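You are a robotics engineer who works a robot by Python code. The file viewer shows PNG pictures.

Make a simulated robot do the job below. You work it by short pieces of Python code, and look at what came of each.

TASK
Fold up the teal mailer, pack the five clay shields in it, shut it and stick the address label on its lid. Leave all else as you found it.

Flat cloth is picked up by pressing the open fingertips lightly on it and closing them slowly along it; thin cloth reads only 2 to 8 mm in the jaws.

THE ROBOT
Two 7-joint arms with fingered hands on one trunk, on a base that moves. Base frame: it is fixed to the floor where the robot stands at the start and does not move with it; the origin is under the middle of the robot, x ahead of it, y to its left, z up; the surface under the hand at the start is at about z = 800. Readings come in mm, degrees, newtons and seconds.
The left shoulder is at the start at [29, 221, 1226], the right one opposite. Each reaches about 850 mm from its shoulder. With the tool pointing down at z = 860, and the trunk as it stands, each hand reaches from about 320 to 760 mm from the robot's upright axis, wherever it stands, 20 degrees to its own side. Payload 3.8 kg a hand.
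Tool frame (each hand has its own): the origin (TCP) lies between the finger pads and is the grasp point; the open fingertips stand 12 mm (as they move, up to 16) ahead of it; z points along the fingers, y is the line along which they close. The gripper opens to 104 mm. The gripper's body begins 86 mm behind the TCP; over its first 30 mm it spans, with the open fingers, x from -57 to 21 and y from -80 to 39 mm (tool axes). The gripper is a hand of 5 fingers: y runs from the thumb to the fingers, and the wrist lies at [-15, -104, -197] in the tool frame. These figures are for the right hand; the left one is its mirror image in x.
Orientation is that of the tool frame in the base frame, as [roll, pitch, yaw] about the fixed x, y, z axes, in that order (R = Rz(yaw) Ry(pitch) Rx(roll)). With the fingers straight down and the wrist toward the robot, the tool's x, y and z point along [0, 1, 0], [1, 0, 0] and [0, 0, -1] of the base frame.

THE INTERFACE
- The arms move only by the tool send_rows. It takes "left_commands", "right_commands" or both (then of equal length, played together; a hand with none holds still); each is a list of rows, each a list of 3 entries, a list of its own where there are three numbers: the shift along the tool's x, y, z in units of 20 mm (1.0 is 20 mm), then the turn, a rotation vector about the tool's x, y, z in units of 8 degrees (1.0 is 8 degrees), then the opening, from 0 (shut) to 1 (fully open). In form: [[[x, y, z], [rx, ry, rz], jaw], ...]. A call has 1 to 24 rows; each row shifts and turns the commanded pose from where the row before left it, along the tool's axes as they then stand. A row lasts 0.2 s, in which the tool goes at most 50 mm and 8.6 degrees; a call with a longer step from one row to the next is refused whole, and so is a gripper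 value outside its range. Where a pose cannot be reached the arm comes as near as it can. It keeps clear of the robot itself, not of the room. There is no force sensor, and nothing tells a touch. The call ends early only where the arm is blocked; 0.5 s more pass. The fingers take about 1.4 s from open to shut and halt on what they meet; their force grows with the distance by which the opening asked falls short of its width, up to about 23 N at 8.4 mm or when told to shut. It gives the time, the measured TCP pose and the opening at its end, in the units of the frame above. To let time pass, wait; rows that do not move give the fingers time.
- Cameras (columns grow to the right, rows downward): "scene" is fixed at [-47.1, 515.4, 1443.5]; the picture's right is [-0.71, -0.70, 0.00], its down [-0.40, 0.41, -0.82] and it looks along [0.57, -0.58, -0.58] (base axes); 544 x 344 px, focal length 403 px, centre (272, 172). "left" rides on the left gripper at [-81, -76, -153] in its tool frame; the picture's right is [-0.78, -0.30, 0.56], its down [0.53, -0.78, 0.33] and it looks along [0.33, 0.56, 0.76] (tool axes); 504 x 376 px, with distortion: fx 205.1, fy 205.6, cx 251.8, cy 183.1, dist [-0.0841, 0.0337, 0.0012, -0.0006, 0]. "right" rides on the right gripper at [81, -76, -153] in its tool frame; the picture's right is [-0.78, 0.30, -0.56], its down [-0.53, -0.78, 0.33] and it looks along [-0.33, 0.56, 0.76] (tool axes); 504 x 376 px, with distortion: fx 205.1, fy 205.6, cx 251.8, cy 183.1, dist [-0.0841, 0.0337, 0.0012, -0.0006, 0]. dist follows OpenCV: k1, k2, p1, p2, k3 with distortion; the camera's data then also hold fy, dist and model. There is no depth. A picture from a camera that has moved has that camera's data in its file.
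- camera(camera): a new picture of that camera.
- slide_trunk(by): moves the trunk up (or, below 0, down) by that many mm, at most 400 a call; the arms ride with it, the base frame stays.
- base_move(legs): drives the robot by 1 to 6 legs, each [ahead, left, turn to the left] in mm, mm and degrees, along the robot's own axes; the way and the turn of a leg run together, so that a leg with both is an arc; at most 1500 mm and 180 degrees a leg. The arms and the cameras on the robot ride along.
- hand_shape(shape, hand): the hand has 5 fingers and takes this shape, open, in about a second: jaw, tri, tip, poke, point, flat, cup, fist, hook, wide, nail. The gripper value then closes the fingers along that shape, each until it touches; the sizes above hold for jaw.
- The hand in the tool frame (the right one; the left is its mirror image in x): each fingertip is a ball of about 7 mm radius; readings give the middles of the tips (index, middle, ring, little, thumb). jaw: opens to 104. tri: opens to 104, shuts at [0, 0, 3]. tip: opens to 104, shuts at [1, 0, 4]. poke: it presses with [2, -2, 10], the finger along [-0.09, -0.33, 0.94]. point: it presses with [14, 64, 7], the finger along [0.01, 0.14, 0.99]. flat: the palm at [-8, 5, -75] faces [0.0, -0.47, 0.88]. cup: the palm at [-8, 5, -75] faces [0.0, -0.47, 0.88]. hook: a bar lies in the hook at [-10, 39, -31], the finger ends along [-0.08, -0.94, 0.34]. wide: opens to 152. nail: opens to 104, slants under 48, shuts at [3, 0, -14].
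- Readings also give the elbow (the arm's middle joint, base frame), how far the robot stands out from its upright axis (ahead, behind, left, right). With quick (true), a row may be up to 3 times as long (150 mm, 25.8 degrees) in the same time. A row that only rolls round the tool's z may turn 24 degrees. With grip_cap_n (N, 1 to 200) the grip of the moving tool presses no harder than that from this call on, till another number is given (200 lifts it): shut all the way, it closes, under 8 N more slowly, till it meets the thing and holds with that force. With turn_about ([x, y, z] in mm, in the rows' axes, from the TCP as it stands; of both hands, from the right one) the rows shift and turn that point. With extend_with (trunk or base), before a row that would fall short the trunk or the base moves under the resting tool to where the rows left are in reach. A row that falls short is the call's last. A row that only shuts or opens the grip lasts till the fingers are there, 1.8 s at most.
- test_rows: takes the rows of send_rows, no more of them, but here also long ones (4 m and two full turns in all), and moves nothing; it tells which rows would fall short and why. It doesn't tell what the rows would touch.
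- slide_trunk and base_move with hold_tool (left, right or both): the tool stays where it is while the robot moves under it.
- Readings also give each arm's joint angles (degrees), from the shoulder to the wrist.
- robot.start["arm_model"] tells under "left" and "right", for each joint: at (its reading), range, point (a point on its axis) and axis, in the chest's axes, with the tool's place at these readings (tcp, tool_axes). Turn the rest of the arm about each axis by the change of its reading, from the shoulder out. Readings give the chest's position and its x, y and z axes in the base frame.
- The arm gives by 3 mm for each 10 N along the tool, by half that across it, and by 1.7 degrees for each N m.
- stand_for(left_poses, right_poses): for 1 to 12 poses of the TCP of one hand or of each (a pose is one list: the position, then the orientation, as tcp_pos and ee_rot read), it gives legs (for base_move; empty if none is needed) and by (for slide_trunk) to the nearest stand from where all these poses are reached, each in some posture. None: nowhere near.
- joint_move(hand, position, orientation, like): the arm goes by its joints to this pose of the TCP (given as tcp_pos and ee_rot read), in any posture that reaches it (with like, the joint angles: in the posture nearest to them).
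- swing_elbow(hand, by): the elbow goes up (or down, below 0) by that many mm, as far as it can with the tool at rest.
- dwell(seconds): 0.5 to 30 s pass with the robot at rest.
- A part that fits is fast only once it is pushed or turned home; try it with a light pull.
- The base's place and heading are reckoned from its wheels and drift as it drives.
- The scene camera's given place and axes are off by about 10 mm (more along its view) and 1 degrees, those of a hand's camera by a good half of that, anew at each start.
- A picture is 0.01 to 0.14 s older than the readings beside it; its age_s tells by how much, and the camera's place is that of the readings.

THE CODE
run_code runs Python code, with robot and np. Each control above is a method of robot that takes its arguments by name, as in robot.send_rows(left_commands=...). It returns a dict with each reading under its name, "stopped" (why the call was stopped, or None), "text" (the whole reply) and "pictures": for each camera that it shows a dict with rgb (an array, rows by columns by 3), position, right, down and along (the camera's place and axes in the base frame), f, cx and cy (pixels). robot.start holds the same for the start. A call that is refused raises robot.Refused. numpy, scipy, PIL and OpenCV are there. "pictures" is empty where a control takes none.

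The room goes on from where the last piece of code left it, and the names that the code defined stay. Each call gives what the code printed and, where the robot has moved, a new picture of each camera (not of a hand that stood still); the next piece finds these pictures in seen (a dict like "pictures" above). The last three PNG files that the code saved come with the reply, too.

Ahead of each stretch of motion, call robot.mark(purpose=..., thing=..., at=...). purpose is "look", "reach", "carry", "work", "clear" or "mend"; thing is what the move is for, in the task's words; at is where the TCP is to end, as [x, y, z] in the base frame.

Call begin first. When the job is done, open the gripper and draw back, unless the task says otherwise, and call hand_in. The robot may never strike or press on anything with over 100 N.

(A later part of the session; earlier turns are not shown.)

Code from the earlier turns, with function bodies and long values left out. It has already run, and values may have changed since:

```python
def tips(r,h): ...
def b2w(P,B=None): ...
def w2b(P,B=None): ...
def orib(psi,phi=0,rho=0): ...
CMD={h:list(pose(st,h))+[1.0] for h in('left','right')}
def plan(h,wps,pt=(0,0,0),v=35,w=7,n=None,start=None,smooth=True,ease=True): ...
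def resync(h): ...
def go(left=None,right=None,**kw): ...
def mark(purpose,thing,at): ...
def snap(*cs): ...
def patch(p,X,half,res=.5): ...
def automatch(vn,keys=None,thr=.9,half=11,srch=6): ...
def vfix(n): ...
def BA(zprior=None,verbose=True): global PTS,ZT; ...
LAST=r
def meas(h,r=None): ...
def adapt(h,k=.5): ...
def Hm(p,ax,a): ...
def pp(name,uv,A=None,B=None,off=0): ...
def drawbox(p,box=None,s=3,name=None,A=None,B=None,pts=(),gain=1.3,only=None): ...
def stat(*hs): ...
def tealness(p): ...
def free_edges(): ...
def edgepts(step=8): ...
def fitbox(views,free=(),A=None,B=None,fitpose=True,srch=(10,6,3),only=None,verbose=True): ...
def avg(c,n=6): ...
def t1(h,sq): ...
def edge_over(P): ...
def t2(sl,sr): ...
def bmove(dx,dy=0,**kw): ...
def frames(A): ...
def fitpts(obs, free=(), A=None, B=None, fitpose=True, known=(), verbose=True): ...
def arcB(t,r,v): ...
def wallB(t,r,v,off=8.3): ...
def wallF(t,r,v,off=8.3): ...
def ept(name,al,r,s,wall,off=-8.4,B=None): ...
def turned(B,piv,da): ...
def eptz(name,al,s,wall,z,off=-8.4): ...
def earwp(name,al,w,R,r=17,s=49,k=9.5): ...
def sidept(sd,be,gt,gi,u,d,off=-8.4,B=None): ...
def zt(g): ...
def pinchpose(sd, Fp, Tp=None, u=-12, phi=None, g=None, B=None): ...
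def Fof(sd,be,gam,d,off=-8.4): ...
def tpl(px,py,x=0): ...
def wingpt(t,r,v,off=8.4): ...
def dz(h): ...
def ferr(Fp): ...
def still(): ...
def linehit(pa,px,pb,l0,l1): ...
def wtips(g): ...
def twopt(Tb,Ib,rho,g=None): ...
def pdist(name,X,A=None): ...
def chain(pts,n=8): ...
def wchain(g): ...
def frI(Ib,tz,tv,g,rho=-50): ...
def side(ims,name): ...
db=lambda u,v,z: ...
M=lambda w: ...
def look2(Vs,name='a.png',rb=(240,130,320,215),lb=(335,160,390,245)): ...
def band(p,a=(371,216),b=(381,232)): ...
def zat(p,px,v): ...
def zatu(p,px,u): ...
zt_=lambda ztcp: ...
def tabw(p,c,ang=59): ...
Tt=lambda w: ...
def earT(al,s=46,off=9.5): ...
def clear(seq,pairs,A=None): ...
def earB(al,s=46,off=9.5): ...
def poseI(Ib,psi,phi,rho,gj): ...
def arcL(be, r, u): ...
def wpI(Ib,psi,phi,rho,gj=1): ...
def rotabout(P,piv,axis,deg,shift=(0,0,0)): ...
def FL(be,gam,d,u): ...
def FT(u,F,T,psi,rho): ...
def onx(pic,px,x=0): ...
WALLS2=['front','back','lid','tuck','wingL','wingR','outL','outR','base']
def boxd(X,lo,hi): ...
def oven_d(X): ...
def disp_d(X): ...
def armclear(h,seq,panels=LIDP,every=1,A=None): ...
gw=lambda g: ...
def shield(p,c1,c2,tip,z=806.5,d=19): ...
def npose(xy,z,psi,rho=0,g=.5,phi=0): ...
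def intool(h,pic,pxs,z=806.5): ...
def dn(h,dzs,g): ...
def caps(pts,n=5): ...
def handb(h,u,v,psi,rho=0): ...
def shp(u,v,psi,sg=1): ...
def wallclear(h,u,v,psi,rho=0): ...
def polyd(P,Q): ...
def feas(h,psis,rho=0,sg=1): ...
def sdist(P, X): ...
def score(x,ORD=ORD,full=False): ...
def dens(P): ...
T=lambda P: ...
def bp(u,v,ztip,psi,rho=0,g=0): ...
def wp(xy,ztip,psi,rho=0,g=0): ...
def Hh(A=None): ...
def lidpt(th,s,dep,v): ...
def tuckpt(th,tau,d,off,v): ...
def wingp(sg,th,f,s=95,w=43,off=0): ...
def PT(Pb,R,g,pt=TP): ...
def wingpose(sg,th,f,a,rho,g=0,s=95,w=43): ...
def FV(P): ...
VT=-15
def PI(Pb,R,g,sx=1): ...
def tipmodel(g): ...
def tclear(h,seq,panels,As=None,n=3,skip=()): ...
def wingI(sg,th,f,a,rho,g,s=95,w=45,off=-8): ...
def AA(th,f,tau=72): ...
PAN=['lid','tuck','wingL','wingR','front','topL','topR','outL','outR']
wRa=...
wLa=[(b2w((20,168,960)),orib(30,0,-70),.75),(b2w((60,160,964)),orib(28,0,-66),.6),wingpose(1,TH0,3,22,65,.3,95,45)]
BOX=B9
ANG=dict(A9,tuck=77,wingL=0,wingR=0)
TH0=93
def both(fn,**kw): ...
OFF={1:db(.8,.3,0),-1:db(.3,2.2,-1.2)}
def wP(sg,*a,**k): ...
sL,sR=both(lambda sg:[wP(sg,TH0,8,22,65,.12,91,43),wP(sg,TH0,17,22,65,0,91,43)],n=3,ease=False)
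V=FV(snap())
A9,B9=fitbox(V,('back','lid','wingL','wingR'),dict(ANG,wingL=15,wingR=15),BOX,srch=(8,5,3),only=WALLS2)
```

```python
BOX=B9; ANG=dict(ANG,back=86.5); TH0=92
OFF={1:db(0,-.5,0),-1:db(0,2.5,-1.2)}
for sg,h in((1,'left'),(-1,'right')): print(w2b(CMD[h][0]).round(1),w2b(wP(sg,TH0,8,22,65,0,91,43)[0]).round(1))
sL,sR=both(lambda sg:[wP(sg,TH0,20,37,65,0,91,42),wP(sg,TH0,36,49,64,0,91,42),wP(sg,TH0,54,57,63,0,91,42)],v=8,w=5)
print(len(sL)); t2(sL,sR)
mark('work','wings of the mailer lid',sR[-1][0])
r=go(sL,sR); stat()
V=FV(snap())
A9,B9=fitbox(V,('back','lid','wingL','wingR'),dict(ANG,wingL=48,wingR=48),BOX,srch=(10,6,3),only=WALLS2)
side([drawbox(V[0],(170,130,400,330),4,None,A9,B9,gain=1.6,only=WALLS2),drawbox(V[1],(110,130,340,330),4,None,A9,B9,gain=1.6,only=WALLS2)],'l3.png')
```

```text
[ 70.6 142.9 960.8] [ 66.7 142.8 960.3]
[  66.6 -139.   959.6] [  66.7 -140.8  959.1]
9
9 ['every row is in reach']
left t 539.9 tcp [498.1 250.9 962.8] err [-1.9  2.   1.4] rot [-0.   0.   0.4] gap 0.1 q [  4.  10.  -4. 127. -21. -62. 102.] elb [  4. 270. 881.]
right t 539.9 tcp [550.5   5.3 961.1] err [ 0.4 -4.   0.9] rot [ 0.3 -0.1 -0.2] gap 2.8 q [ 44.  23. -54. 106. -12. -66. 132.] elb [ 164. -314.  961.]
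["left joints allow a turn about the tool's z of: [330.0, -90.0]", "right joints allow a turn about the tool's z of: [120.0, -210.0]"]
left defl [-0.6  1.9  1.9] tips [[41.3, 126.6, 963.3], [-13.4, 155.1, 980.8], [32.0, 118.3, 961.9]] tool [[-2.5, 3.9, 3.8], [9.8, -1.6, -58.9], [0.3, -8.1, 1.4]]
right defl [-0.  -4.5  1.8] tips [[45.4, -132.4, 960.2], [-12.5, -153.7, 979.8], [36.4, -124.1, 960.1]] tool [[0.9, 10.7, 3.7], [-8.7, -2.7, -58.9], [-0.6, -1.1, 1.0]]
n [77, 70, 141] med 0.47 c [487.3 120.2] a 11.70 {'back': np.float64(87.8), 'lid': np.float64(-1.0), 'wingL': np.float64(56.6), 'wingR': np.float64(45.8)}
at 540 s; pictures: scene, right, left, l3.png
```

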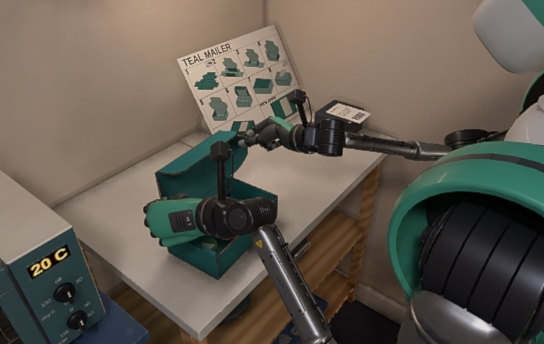

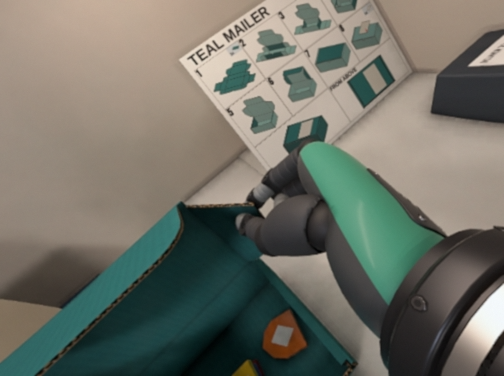

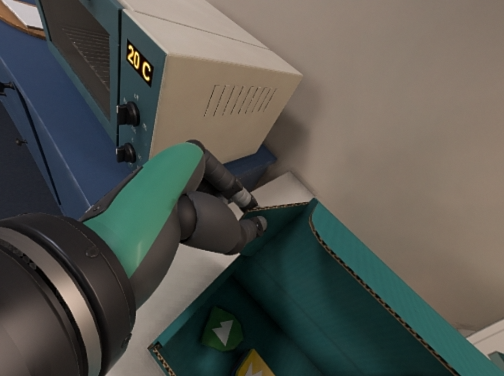

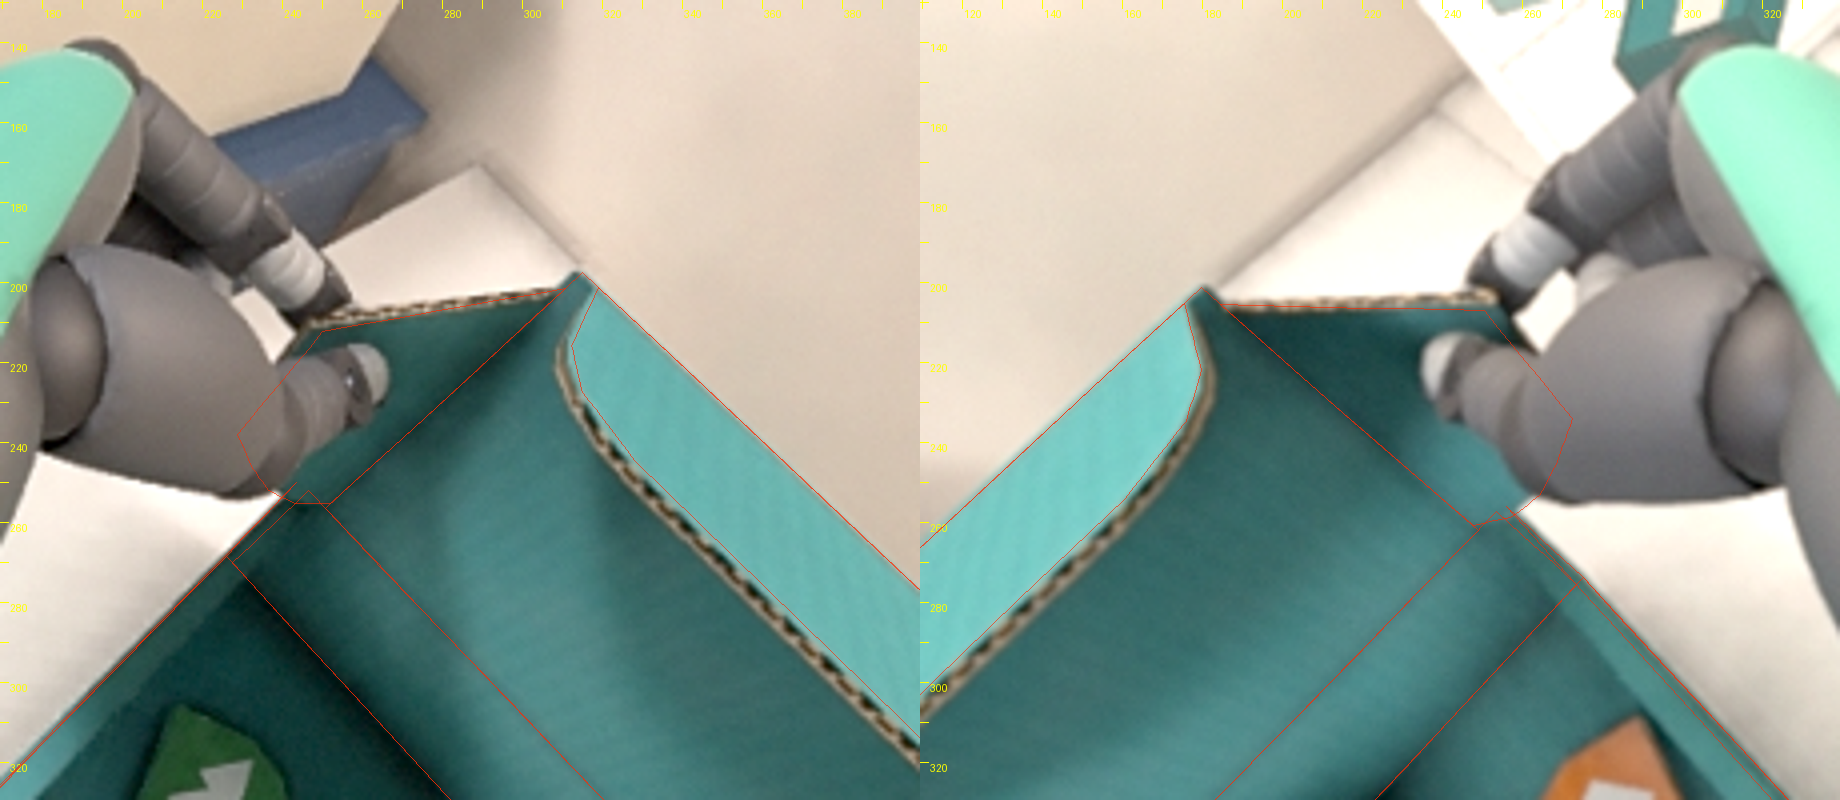

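```python
BOX=dict(c=np.array([488,120.3,0]),a=11.7); ANG=dict(ANG,back=87,tuck=80); TH0=92.5
OFF={1:db(.5,-1,-1),-1:db(0,4.5,-1.5)}
def wI(sg,*a,**k):
    p_,R_,g=wingI(sg,*a,**k); return (p_+OFF[sg],R_,g)
sL,sR=both(lambda sg:[(lambda P:(P[0]+db(0,2.5 if sg<0 else 0,0),P[1],P[2]))(wP(sg,TH0,70,59,63,0,91,42)),wI(sg,TH0,82,58,63,.14,91,43,-5),wI(sg,TH0,98,56,63,.25,91,43,-2)],v=7,w=5)
print(len(sL)); t2(sL,sR)
mark('work','wings of the mailer lid',sR[-1][0])
r=go(sL,sR); stat()
V=FV(snap())
A9,B9=fitbox(V,('back','lid','wingL','wingR','tuck'),dict(ANG,wingL=95,wingR=95),BOX,srch=(10,6,3),only=WALLS2)
side([drawbox(V[0],(170,130,400,330),4,None,A9,B9,gain=1.8,only=WALLS2),drawbox(V[1],(110,130,340,330),4,None,A9,B9,gain=1.8,only=WALLS2)],'l3.png')
```

```text
9
9 ['every row is in reach']
left t 542.3 tcp [489.1 200.4 962.1] err [-0.9 -0.7  1.3] rot [ 0.  -0.3  0.4] gap 31.6 q [  5.  12. -14. 128. -28. -66. 110.] elb [ 11. 275. 882.]
right t 542.3 tcp [518.8  47.3 960.1] err [-1.9 -3.  -0.2] rot [ 0.  -0.2 -0.4] gap 36.1 q [ 42.  18. -58. 107. -17. -71. 132.] elb [ 164. -288.  951.]
["left joints allow a turn about the tool's z of: [330.0, -60.0]", "right joints allow a turn about the tool's z of: [110.0, -220.0]"]
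left defl [-0.2 -0.6  1.9] tips [[34.2, 97.4, 960.2], [-23.8, 100.7, 975.5], [8.2, 59.2, 961.4]] tool [[0.2, 25.3, 4.0], [9.0, -4.0, -47.8], [-0.7, -20.9, 2.9]]
right defl [-1.7 -2.2  0.3] tips [[32.9, -99.1, 958.0], [-26.0, -99.8, 974.8], [6.3, -59.3, 958.3]] tool [[-0.7, 27.5, 3.5], [-7.9, -4.5, -48.3], [-0.4, -20.4, 3.2]]
n [114, 67, 166] med 0.39 c [487.  120.2] a 12.65 {'back': np.float64(86.9), 'lid': np.float64(1.3), 'wingL': np.float64(109.6), 'wingR': np.float64(103.2), 'tuck': np.float64(74.5)}
at 543 s; pictures: scene, right, left, l3.png
```

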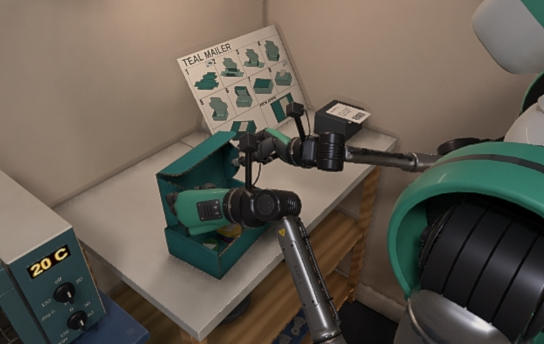

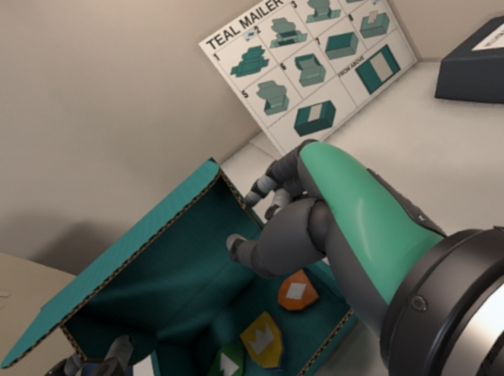

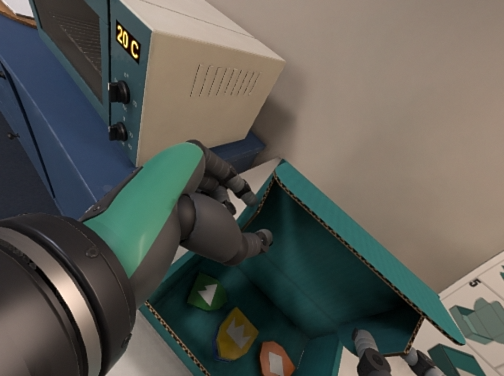

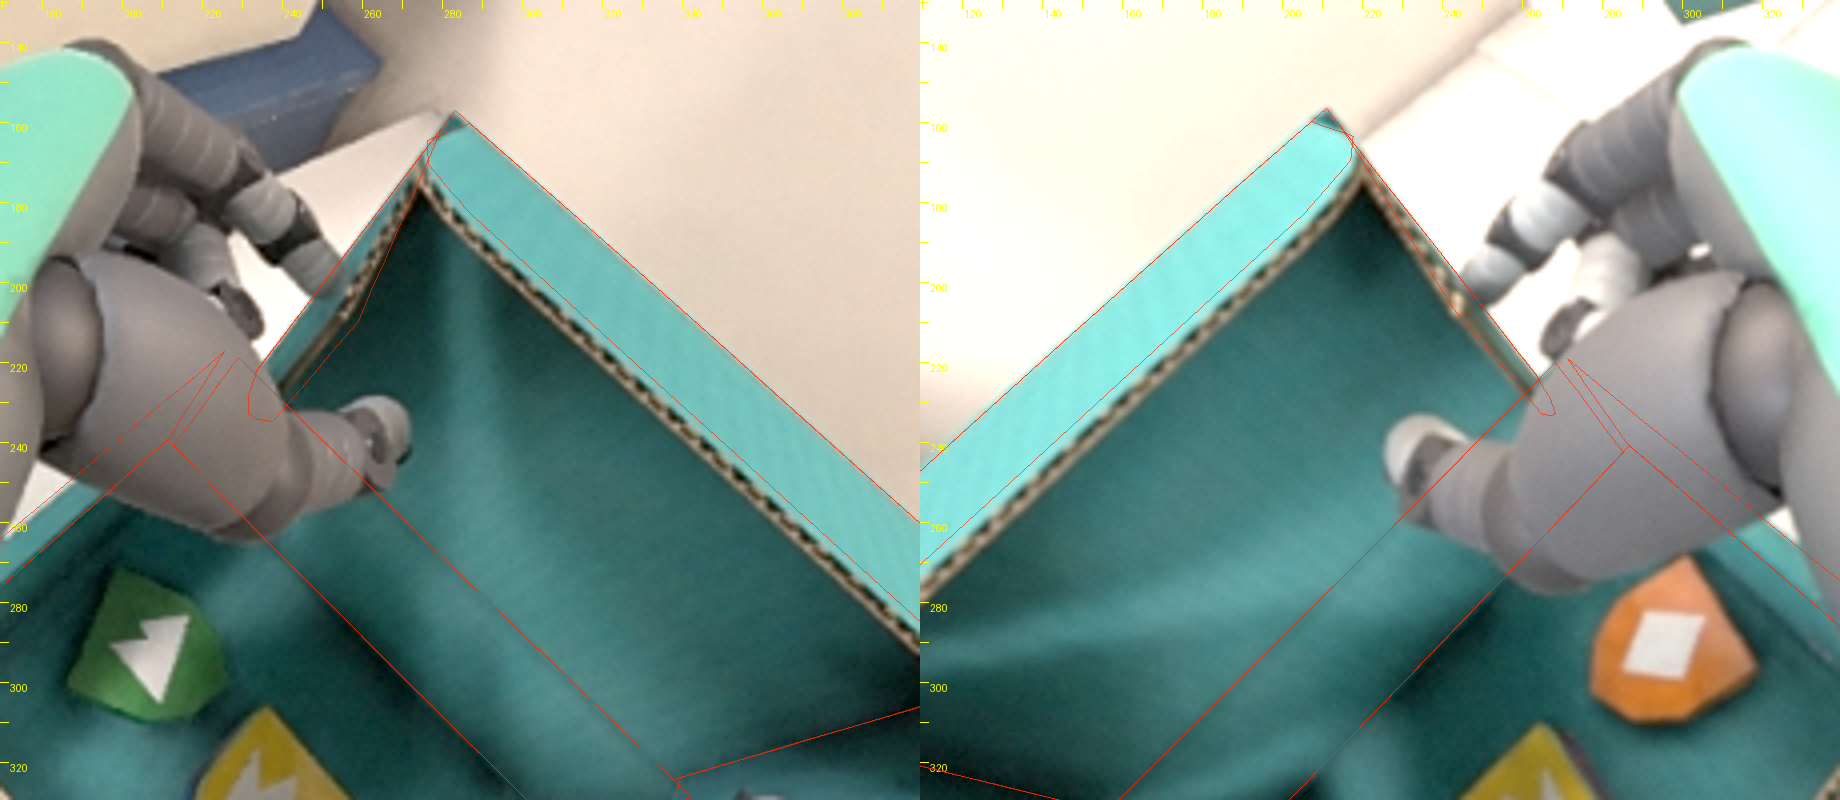

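```python
BOX=dict(c=np.array([487.2,120.2,0]),a=12.4); TH0=92
I0={sg:w2b(CMD[h][0]+CMD[h][1]@np.array([-sg*1.3,6+51*.25,3.8])) for sg,h in((1,'left'),(-1,'right'))}; print(I0)
def swing(sg,th,rho,a=56,shr=2.5):
    H=Hh(); d=I0[sg][[0,2]]-H; r_=np.linalg.norm(d); t=np.arctan2(d[1],-d[0])+np.radians(th-TH0)
    return PI((H[0]-(r_-shr)*np.cos(t),I0[sg][1],H[1]+(r_-shr)*np.sin(t)),orib(sg*a,0,-sg*rho),.25,-sg)
sL,sR=both(lambda sg:[swing(sg,86,63,56,2),swing(sg,78,64,55),swing(sg,68,66,54)],v=10,w=5)
mark('work','lid of the mailer',sR[-1][0])
r=go(sL,sR); stat()
V=FV(snap())
A9,B9=fitbox(V,('back','lid','wingL','wingR','tuck'),dict(ANG,wingL=103,wingR=103,lid=22),BOX,srch=(10,6,3),only=WALLS2)
side([drawbox(V[0],(170,130,400,330),4,None,A9,B9,gain=1.8,only=WALLS2),drawbox(V[1],(110,130,340,330),4,None,A9,B9,gain=1.8,only=WALLS2)],'l3.png')
drawbox(V[2],(140,120,300,300),6,'s3.png',A9,B9,gain=1.8,only=WALLS2)
```

```text
{1: array([ 34.05495506,  91.52256619, 960.19177363]), -1: array([ 31.3499192 , -88.95004071, 959.69177363])}
left t 544.7 tcp [457.1 192.8 936.7] err [-0.9 -1.6  0.6] rot [-0.1 -0.2  0.3] gap 25.5 q [ -5.  13. -14. 131. -32. -58. 116.] elb [-45. 278. 883.]
right t 544.7 tcp [489.6  41.5 934.4] err [ 0.5 -1.2 -0.1] rot [-0.2  0.1 -0.2] gap 27.9 q [ 37.  23. -59. 112. -22. -66. 137.] elb [ 138. -313.  938.]
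["left joints allow a turn about the tool's z of: [60.0, -60.0]", "right joints allow a turn about the tool's z of: [110.0, -220.0]"]
left defl [-1.5 -1.3  0.6] tips [[0.2, 90.2, 935.0], [-53.1, 101.8, 947.2], [-23.6, 58.7, 936.2]] tool [[0.0, 18.6, 4.3], [9.0, -3.1, -46.5], [-0.7, -20.9, 2.9]]
right defl [-0.1 -1.5 -0.1] tips [[0.9, -91.9, 932.8], [-55.5, -101.4, 947.0], [-24.3, -59.2, 932.7]] tool [[0.2, 20.8, 4.3], [-7.9, -4.5, -48.3], [-0.4, -20.4, 3.2]]
n [103, 84, 112] med 0.66 c [485.6 120.5] a 12.77 {'back': np.float64(86.2), 'lid': np.float64(11.6), 'wingL': np.float64(-416.6), 'wingR': np.float64(85.0), 'tuck': np.float64(85.4)}
at 545 s; pictures: scene, right, left, l3.png, s3.png
```

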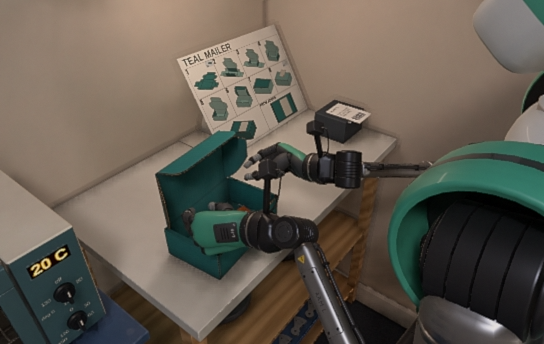

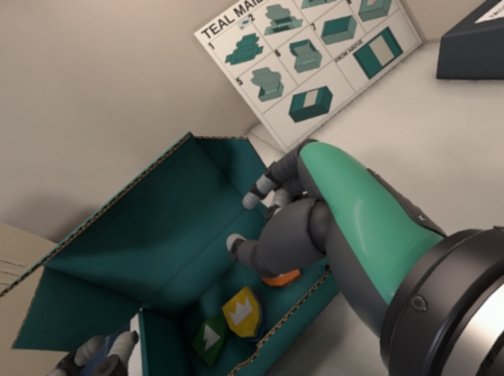

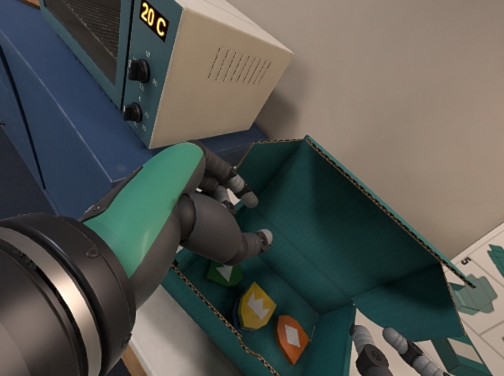

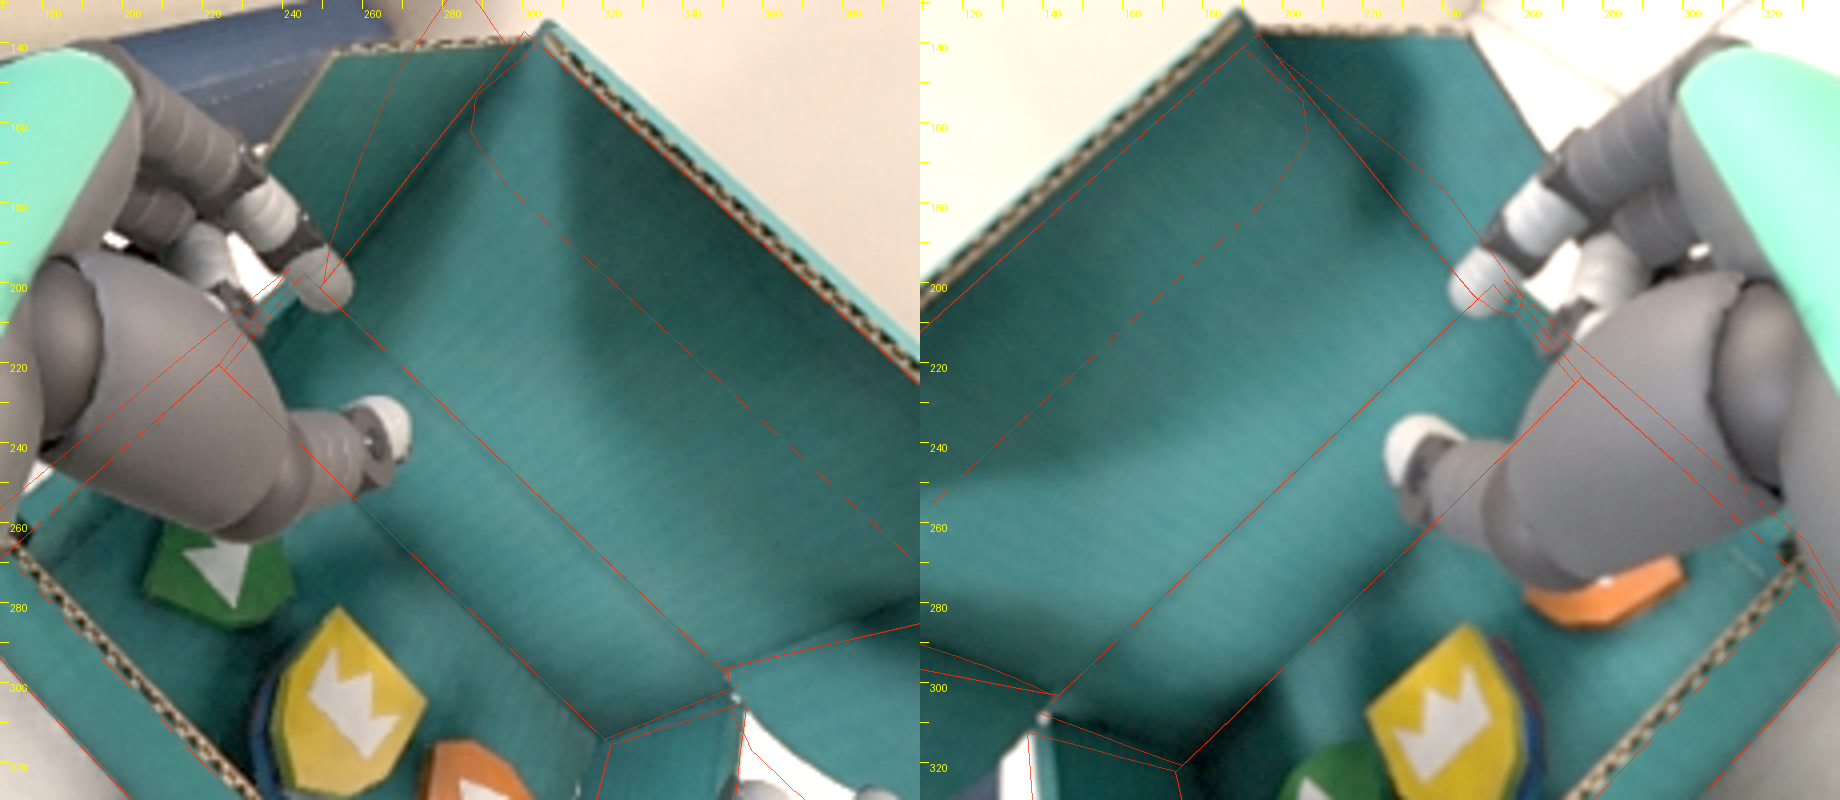

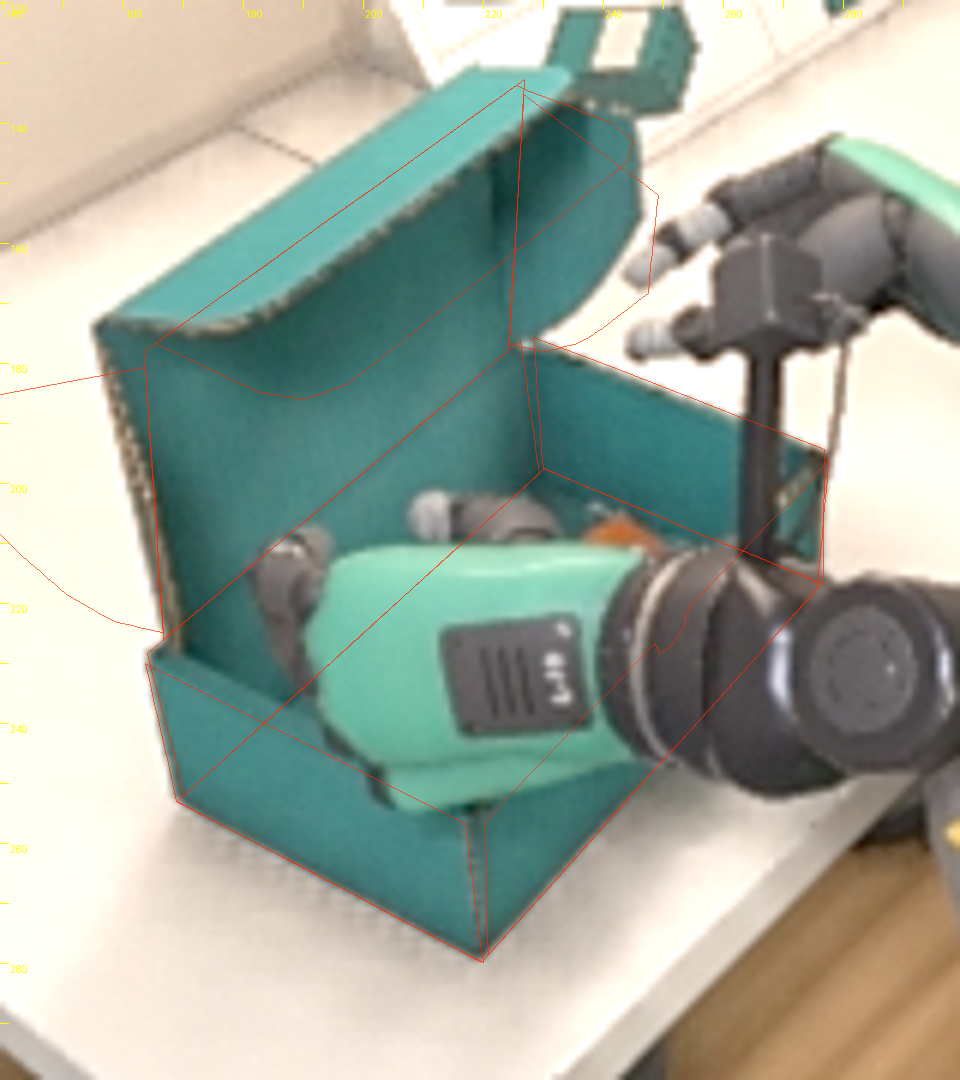

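```python
A9,B9=fitbox(V,('back','lid','wingL','wingR','tuck'),dict(ANG,wingL=58,wingR=55,lid=3,tuck=78),dict(c=np.array([485.6,120.5,0]),a=12.7),srch=(6,4,3),only=WALLS2)
side([drawbox(V[0],(170,100,450,376),3,None,A9,B9,gain=1.8,only=WALLS2),drawbox(V[1],(60,100,340,376),3,None,A9,B9,gain=1.8,only=WALLS2)],'l3.png')
BOX=B9; ANG=dict(A9); TH0=180-ANG['back']-ANG['lid']; print(TH0)
for s_,w_ in ((88,42),(78,44)):
  for th,f,a,rho in ((TH0,92,68,62),(70,92,68,70),(55,92,68,76),(47,92,68,76),(47,92,68,68),(47,92,62,72)):
    tclear('left',[wingpose(1,th,f,a,rho,0.02,s_,w_)],['tuck','front','topL','outL'],[AA(th,f,78)],n=4)
p_,R_,_=wingpose(1,47,92,68,74); print(w2b(p_+R_@[15,-104,-197]),w2b(p_+R_@[-81,-76,-153]))
```

```text
n [127, 100, 179] med 1.11 c [485.7 120. ] a 12.89 {'back': np.float64(88.2), 'lid': np.float64(0.3), 'wingL': np.float64(60.3), 'wingR': np.float64(50.9), 'tuck': np.float64(-616.5)}
91.52375856175658
0 [ 26.  97. 959.] 0.02 [(34, 'th', 'tuck'), (40, 'idx', 'tuck'), (49, 'curl', 'tuck'), (61, 'body', 'tuck')]
0 [ -4.  97. 937.] 0.02 [(23, 'th', 'tuck'), (38, 'curl', 'outL'), (38, 'curl', 'topL'), (38, 'idx', 'tuck')]
0 [-20.  97. 916.] 0.02 [(12, 'curl', 'outL'), (12, 'curl', 'topL'), (15, 'curl', 'front'), (15, 'th', 'tuck')]
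0 [-25.  97. 904.] 0.02 [(3, 'curl', 'outL'), (6, 'curl', 'front'), (6, 'curl', 'topL'), (8, 'th', 'tuck')]
0 [-25.  97. 905.] 0.02 [(1, 'th', 'tuck'), (11, 'curl', 'outL'), (13, 'curl', 'front'), (13, 'curl', 'topL')]
0 [-25.  97. 904.] 0.02 [(7, 'th', 'tuck'), (10, 'curl', 'outL'), (11, 'curl', 'topL'), (13, 'curl', 'front')]
0 [ 23.  97. 949.] 0.02 [(43, 'th', 'tuck'), (49, 'idx', 'tuck'), (57, 'curl', 'outL'), (57, 'curl', 'topL')]
0 [ -3.  97. 927.] 0.02 [(28, 'curl', 'outL'), (28, 'curl', 'topL'), (31, 'th', 'tuck'), (34, 'curl', 'front')]
0 [-15.  97. 907.] 0.02 [(4, 'curl', 'outL'), (4, 'curl', 'topL'), (9, 'curl', 'front'), (22, 'th', 'tuck')]
0 [-20.  97. 896.] 0.02 [(-1, 'curl', 'outL'), (1, 'curl', 'topL'), (4, 'curl', 'front'), (14, 'th', 'tuck')]
0 [-20.  97. 896.] 0.02 [(3, 'curl', 'outL'), (5, 'curl', 'topL'), (6, 'curl', 'front'), (7, 'th', 'tuck')]
0 [-20.  97. 896.] 0.02 [(5, 'curl', 'outL'), (6, 'curl', 'topL'), (10, 'curl', 'front'), (12, 'th', 'tuck')]
[-249.32204396   73.10337873  948.66062183] [-175.08295649   73.3078132  1028.81370098]
at 545 s; pictures: l3.png
```

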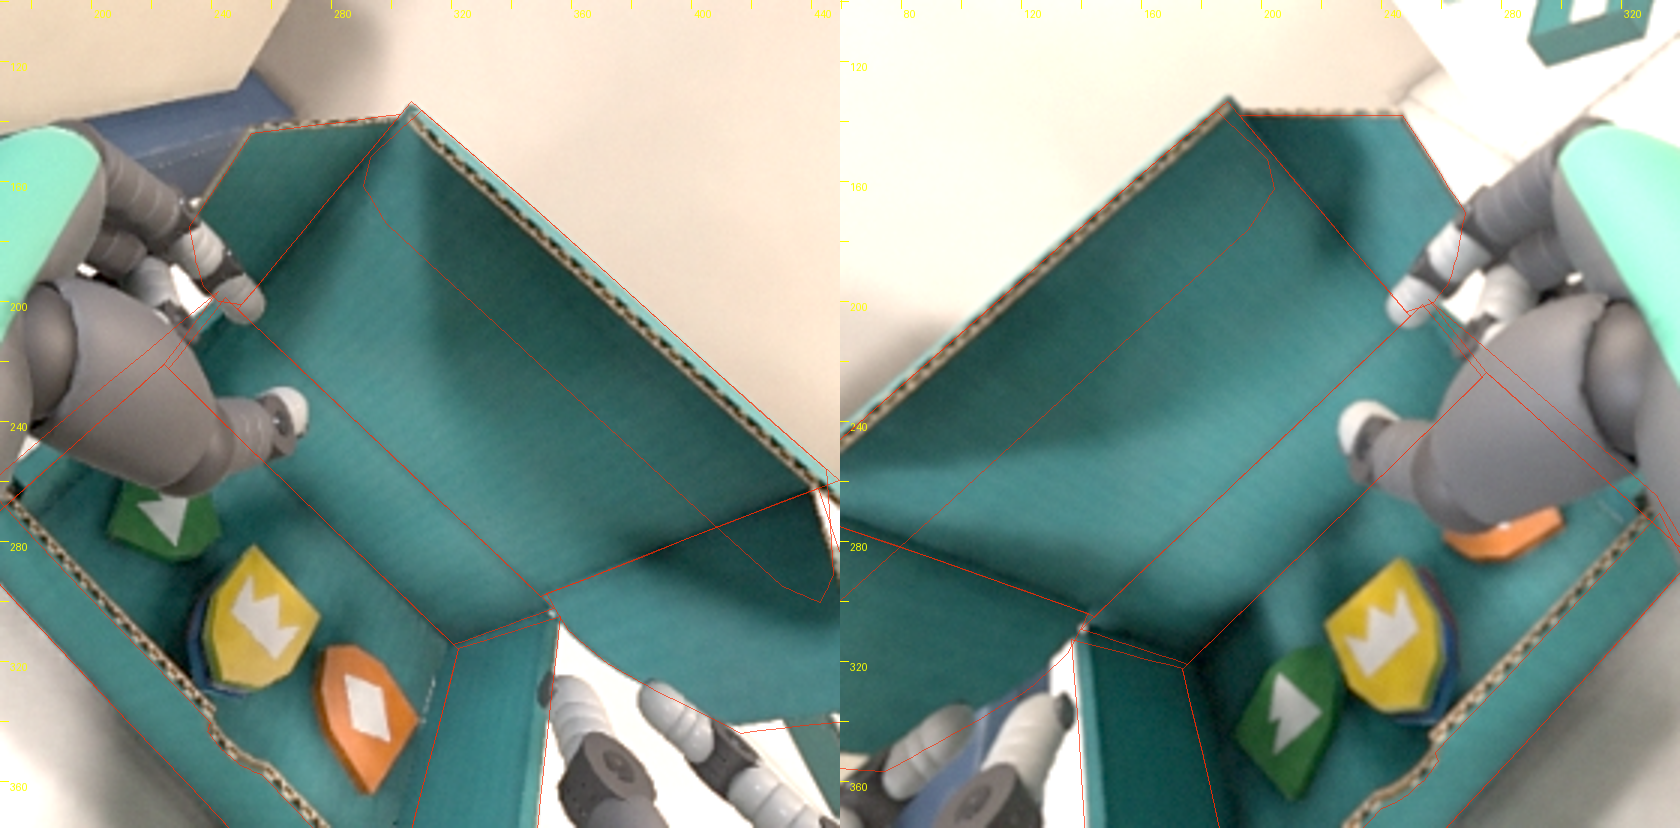

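```python
ANG['tuck']=77
OFF={1:db(.8,.5,-.5),-1:db(0,1.5,0)}
F0={1:61,-1:53}
def way(sg):
    p=wP(sg,TH0,F0[sg],62,61,.28,88,41)
    return [(b2w((-10,sg*118,953)),orib(sg*58,0,-sg*63),.28),(p[0]-p[1]@[0,0,27],p[1],.28),p]
sL,sR=both(way,v=16,w=5)
tclear('left',sL,PAN,n=2); tclear('right',sR,PAN,n=2)
sL2,sR2=[[wP(sg,TH0,80,68,61,0,88,41),wP(sg,TH0,91,70,61,0,88,41),wP(sg,70,91,70,67,0,88,41),wP(sg,48,91,69,73,0,88,41)] for sg in(1,-1)]
t2(sL+sL2,sR+sR2)
```

```text
0 [-12.  86. 938.] 0.25 [(22, 'idx', 'wingL'), (24, 'curl', 'wingL')]
1 [-13. 100. 943.] 0.26 [(15, 'idx', 'wingL'), (31, 'curl', 'wingL')]
2 [-11. 113. 950.] 0.27 [(10, 'idx', 'wingL'), (39, 'curl', 'wingL')]
3 [ -6. 123. 958.] 0.28 [(11, 'idx', 'wingL'), (34, 'th', 'wingL')]
4 [  4. 129. 968.] 0.28 [(12, 'idx', 'wingL'), (22, 'th', 'wingL')]
5 [ 17. 129. 970.] 0.28 [(12, 'th', 'wingL'), (13, 'idx', 'wingL')]
6 [ 29. 123. 963.] 0.28 [(11, 'th', 'wingL'), (13, 'idx', 'wingL')]
7 [ 33. 119. 958.] 0.28 [(9, 'curl', 'wingL'), (12, 'idx', 'wingL')]
0 [-15. -84. 937.] 0.25 [(33, 'curl', 'wingR'), (35, 'idx', 'wingR')]
1 [-16. -98. 942.] 0.26 [(27, 'idx', 'wingR'), (36, 'curl', 'wingR')]
2 [ -13. -112.  949.] 0.27 [(17, 'idx', 'wingR'), (39, 'curl', 'wingR')]
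3 [  -6. -122.  958.] 0.28 [(11, 'idx', 'wingR'), (41, 'curl', 'wingR')]
4 [   5. -129.  967.] 0.28 [(6, 'idx', 'wingR'), (30, 'th', 'wingR')]
5 [  19. -133.  971.] 0.28 [(8, 'idx', 'wingR'), (17, 'th', 'wingR')]
6 [  31. -126.  963.] 0.28 [(9, 'idx', 'wingR'), (14, 'curl', 'wingR')]
7 [  35. -122.  958.] 0.28 [(8, 'curl', 'wingR'), (9, 'idx', 'wingR')]
12 ['every row is in reach']
at 545 s; pictures: scene
```

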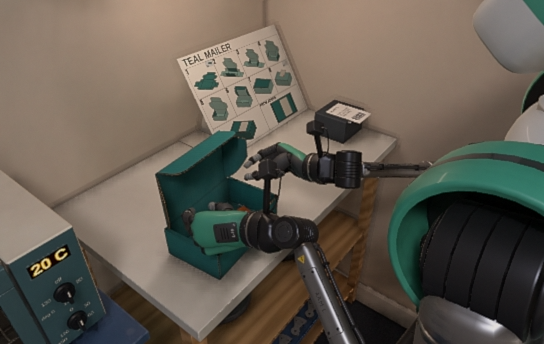

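```python
def way(sg):
    p=wP(sg,TH0,F0[sg],62,61,.28,88,41); z_=p[1][:,2]*[1,1,0]; z_/=np.linalg.norm(z_)
    return [(b2w((-10,sg*119,950)),orib(sg*58,0,-sg*63),.28),(p[0]-25*z_+db(0,sg*2,1),p[1],.28),p]
sL,sR=both(way,v=16,w=5)
mark('mend','wings of the mailer lid',sR[-1][0])
r=go(sL+[(sL[-1][0],sL[-1][1],0)],sR+[(sR[-1][0],sR[-1][1],0)],grip_cap_n=12); stat()
V=FV(snap())
A9,B9=fitbox(V,('back','lid','wingL','wingR'),ANG,BOX,srch=(6,4,3),only=WALLS2)
side([drawbox(V[0],(170,130,400,330),4,None,A9,B9,gain=1.8,only=WALLS2),drawbox(V[1],(110,130,340,330),4,None,A9,B9,gain=1.8,only=WALLS2)],'l3.png')
```

```text
left t 548.8 tcp [489.6 244.3 957.9] err [-1.5  0.8 -0.1] rot [-0.1  0.  -0.1] gap 0.1 q [  6.  12. -10. 127. -29. -70. 110.] elb [ 12. 277. 885.]
right t 548.8 tcp [547.2   5.3 957.9] err [-0.  -3.5 -0.5] rot [ 0.1 -0.  -0.1] gap 1.9 q [ 44.  20. -55. 105. -14. -72. 132.] elb [ 169. -302.  959.]
["left joints allow a turn about the tool's z of: [340.0, -70.0]", "right joints allow a turn about the tool's z of: [110.0, -210.0]"]
left defl [-1.3  0.6 -0.3] tips [[39.8, 123.4, 959.8], [-15.3, 141.8, 975.7], [31.5, 114.6, 959.2]] tool [[-4.5, 6.6, 4.2], [9.4, -3.1, -53.6], [-2.4, -5.1, 1.7]]
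right defl [-0.8 -3.2 -0.5] tips [[40.1, -126.6, 957.1], [-12.5, -145.6, 977.2], [32.5, -118.0, 957.2]] tool [[1.5, 3.7, 4.4], [-7.7, -4.2, -53.8], [0.3, -7.5, 2.0]]
n [82, 52, 132] med 0.32 c [486.9 119.8] a 12.66 {'back': np.float64(87.2), 'lid': np.float64(-0.3), 'wingL': np.float64(62.9), 'wingR': np.float64(59.8)}
at 549 s; pictures: scene, right, left, l3.png
```

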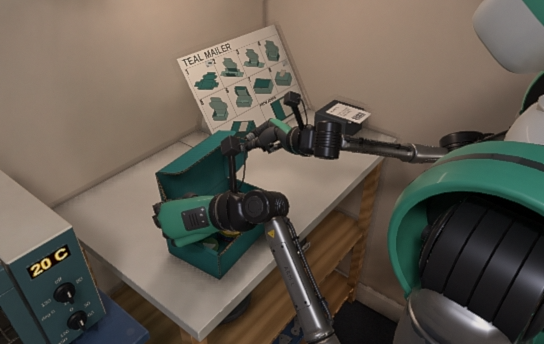

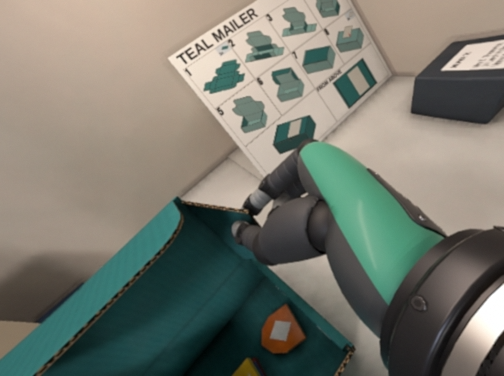

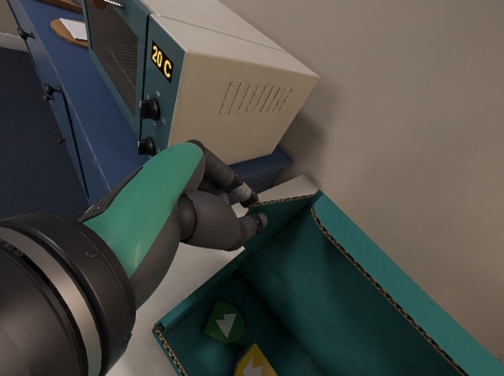

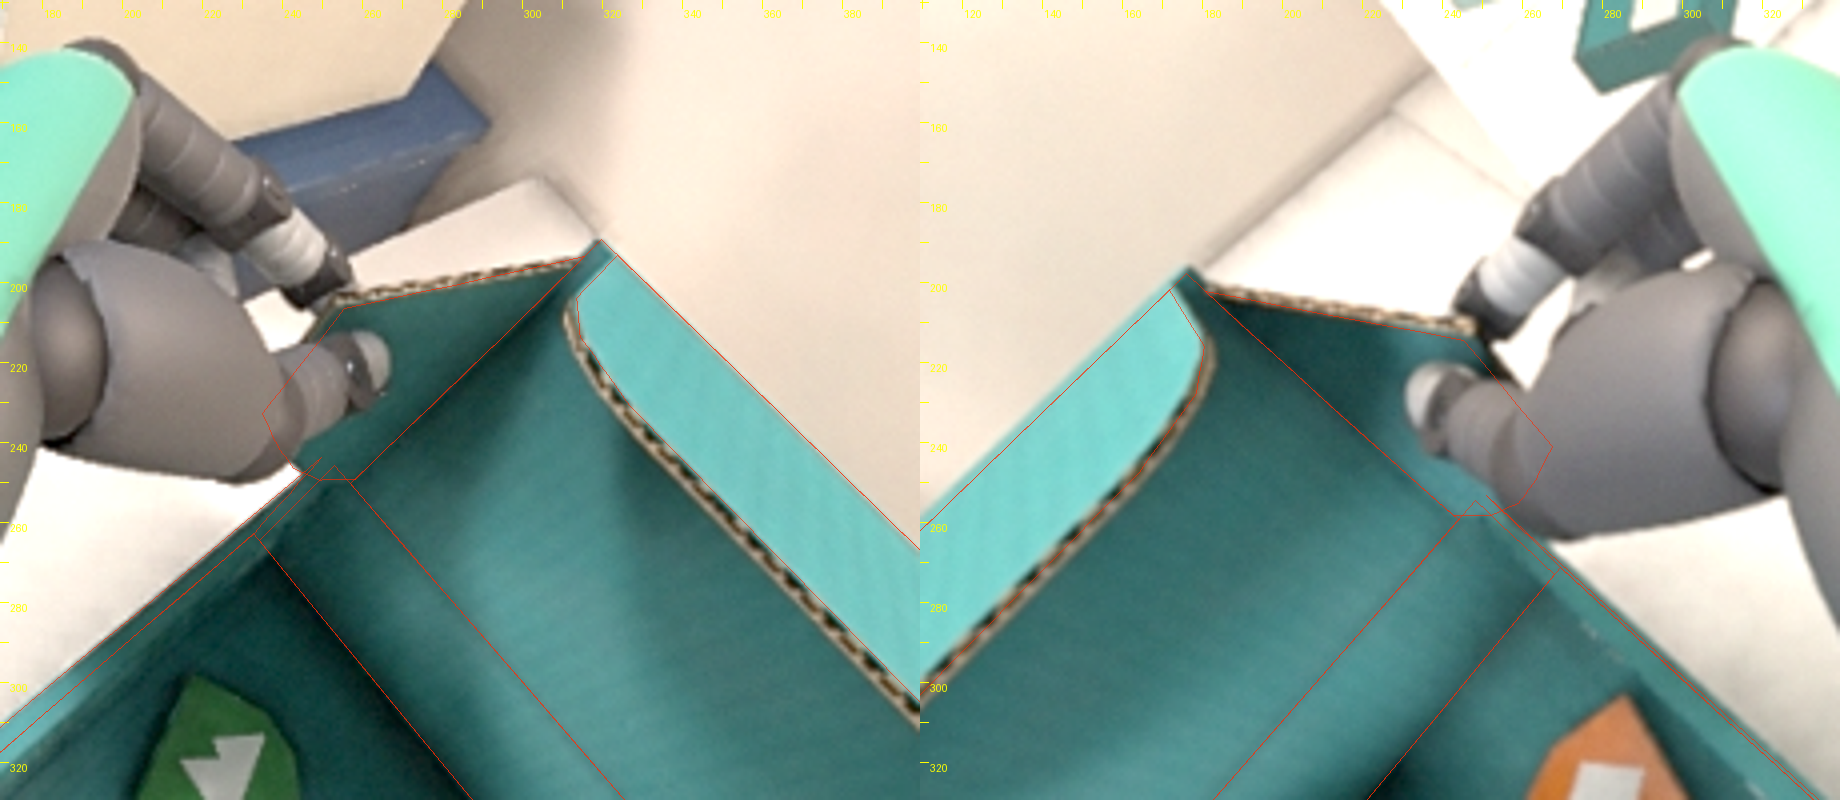

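```python
BOX=B9; ANG=dict(ANG,back=87.2,lid=0); TH0=92.8
OFF={1:db(.8,-1.5,-1),-1:db(0,3.5,-.5)}
sL,sR=both(lambda sg:[wP(sg,TH0,78,67,61,0,88,41),wP(sg,90,93,70,62,0,87,41),wP(sg,81,95,70,64,0,86.5,41)],v=8,w=4)
mark('work','lid of the mailer',sR[-1][0])
r=go(sL,sR); stat()
V=FV(snap())
A9,B9=fitbox(V,('back','lid','wingL','wingR'),dict(ANG,wingL=90,wingR=90,lid=10),BOX,srch=(8,5,3),only=WALLS2)
side([drawbox(V[0],(170,130,400,376),4,None,A9,B9,gain=1.8,only=WALLS2),drawbox(V[1],(110,130,340,376),4,None,A9,B9,gain=1.8,only=WALLS2)],'l3.png')
drawbox(V[2],(140,120,300,300),6,'s3.png',A9,B9,gain=1.8,only=WALLS2)
```

```text
left t 550.6 tcp [478.6 213.6 950.7] err [-0.9 -0.1  3.4] rot [-0.2 -0.4  0.6] gap 0.7 q [  8.  13. -22. 124. -44. -78. 126.] elb [ 21. 274. 886.]
right t 550.6 tcp [518.7  28.8 950.2] err [-0.5 -4.6  2.4] rot [-0.  -0.3 -0.3] gap 1.6 q [ 41.  13. -60. 104. -27. -82. 141.] elb [ 161. -265.  942.]
["left joints allow a turn about the tool's z of: [160.0, -60.0]", "right joints allow a turn about the tool's z of: [90.0, -220.0]"]
left defl [-0.7  0.1  2.7] tips [[18.0, 98.3, 950.2], [-41.2, 110.6, 968.8], [13.9, 85.8, 951.0]] tool [[-1.1, 6.5, 3.4], [8.0, -1.6, -58.6], [-1.9, -6.7, 3.4]]
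right defl [-1.3 -4.4  1.7] tips [[16.7, -97.6, 949.6], [-42.7, -111.5, 968.1], [10.7, -84.7, 949.7]] tool [[1.5, 3.7, 4.4], [-8.2, -3.2, -58.2], [1.0, -10.5, 3.2]]
n [69, 54, 164] med 0.28 c [484.7 120.2] a 11.60 {'back': np.float64(86.1), 'lid': np.float64(9.6), 'wingL': np.float64(99.3), 'wingR': np.float64(98.2)}
at 551 s; pictures: scene, right, left, l3.png, s3.png
```

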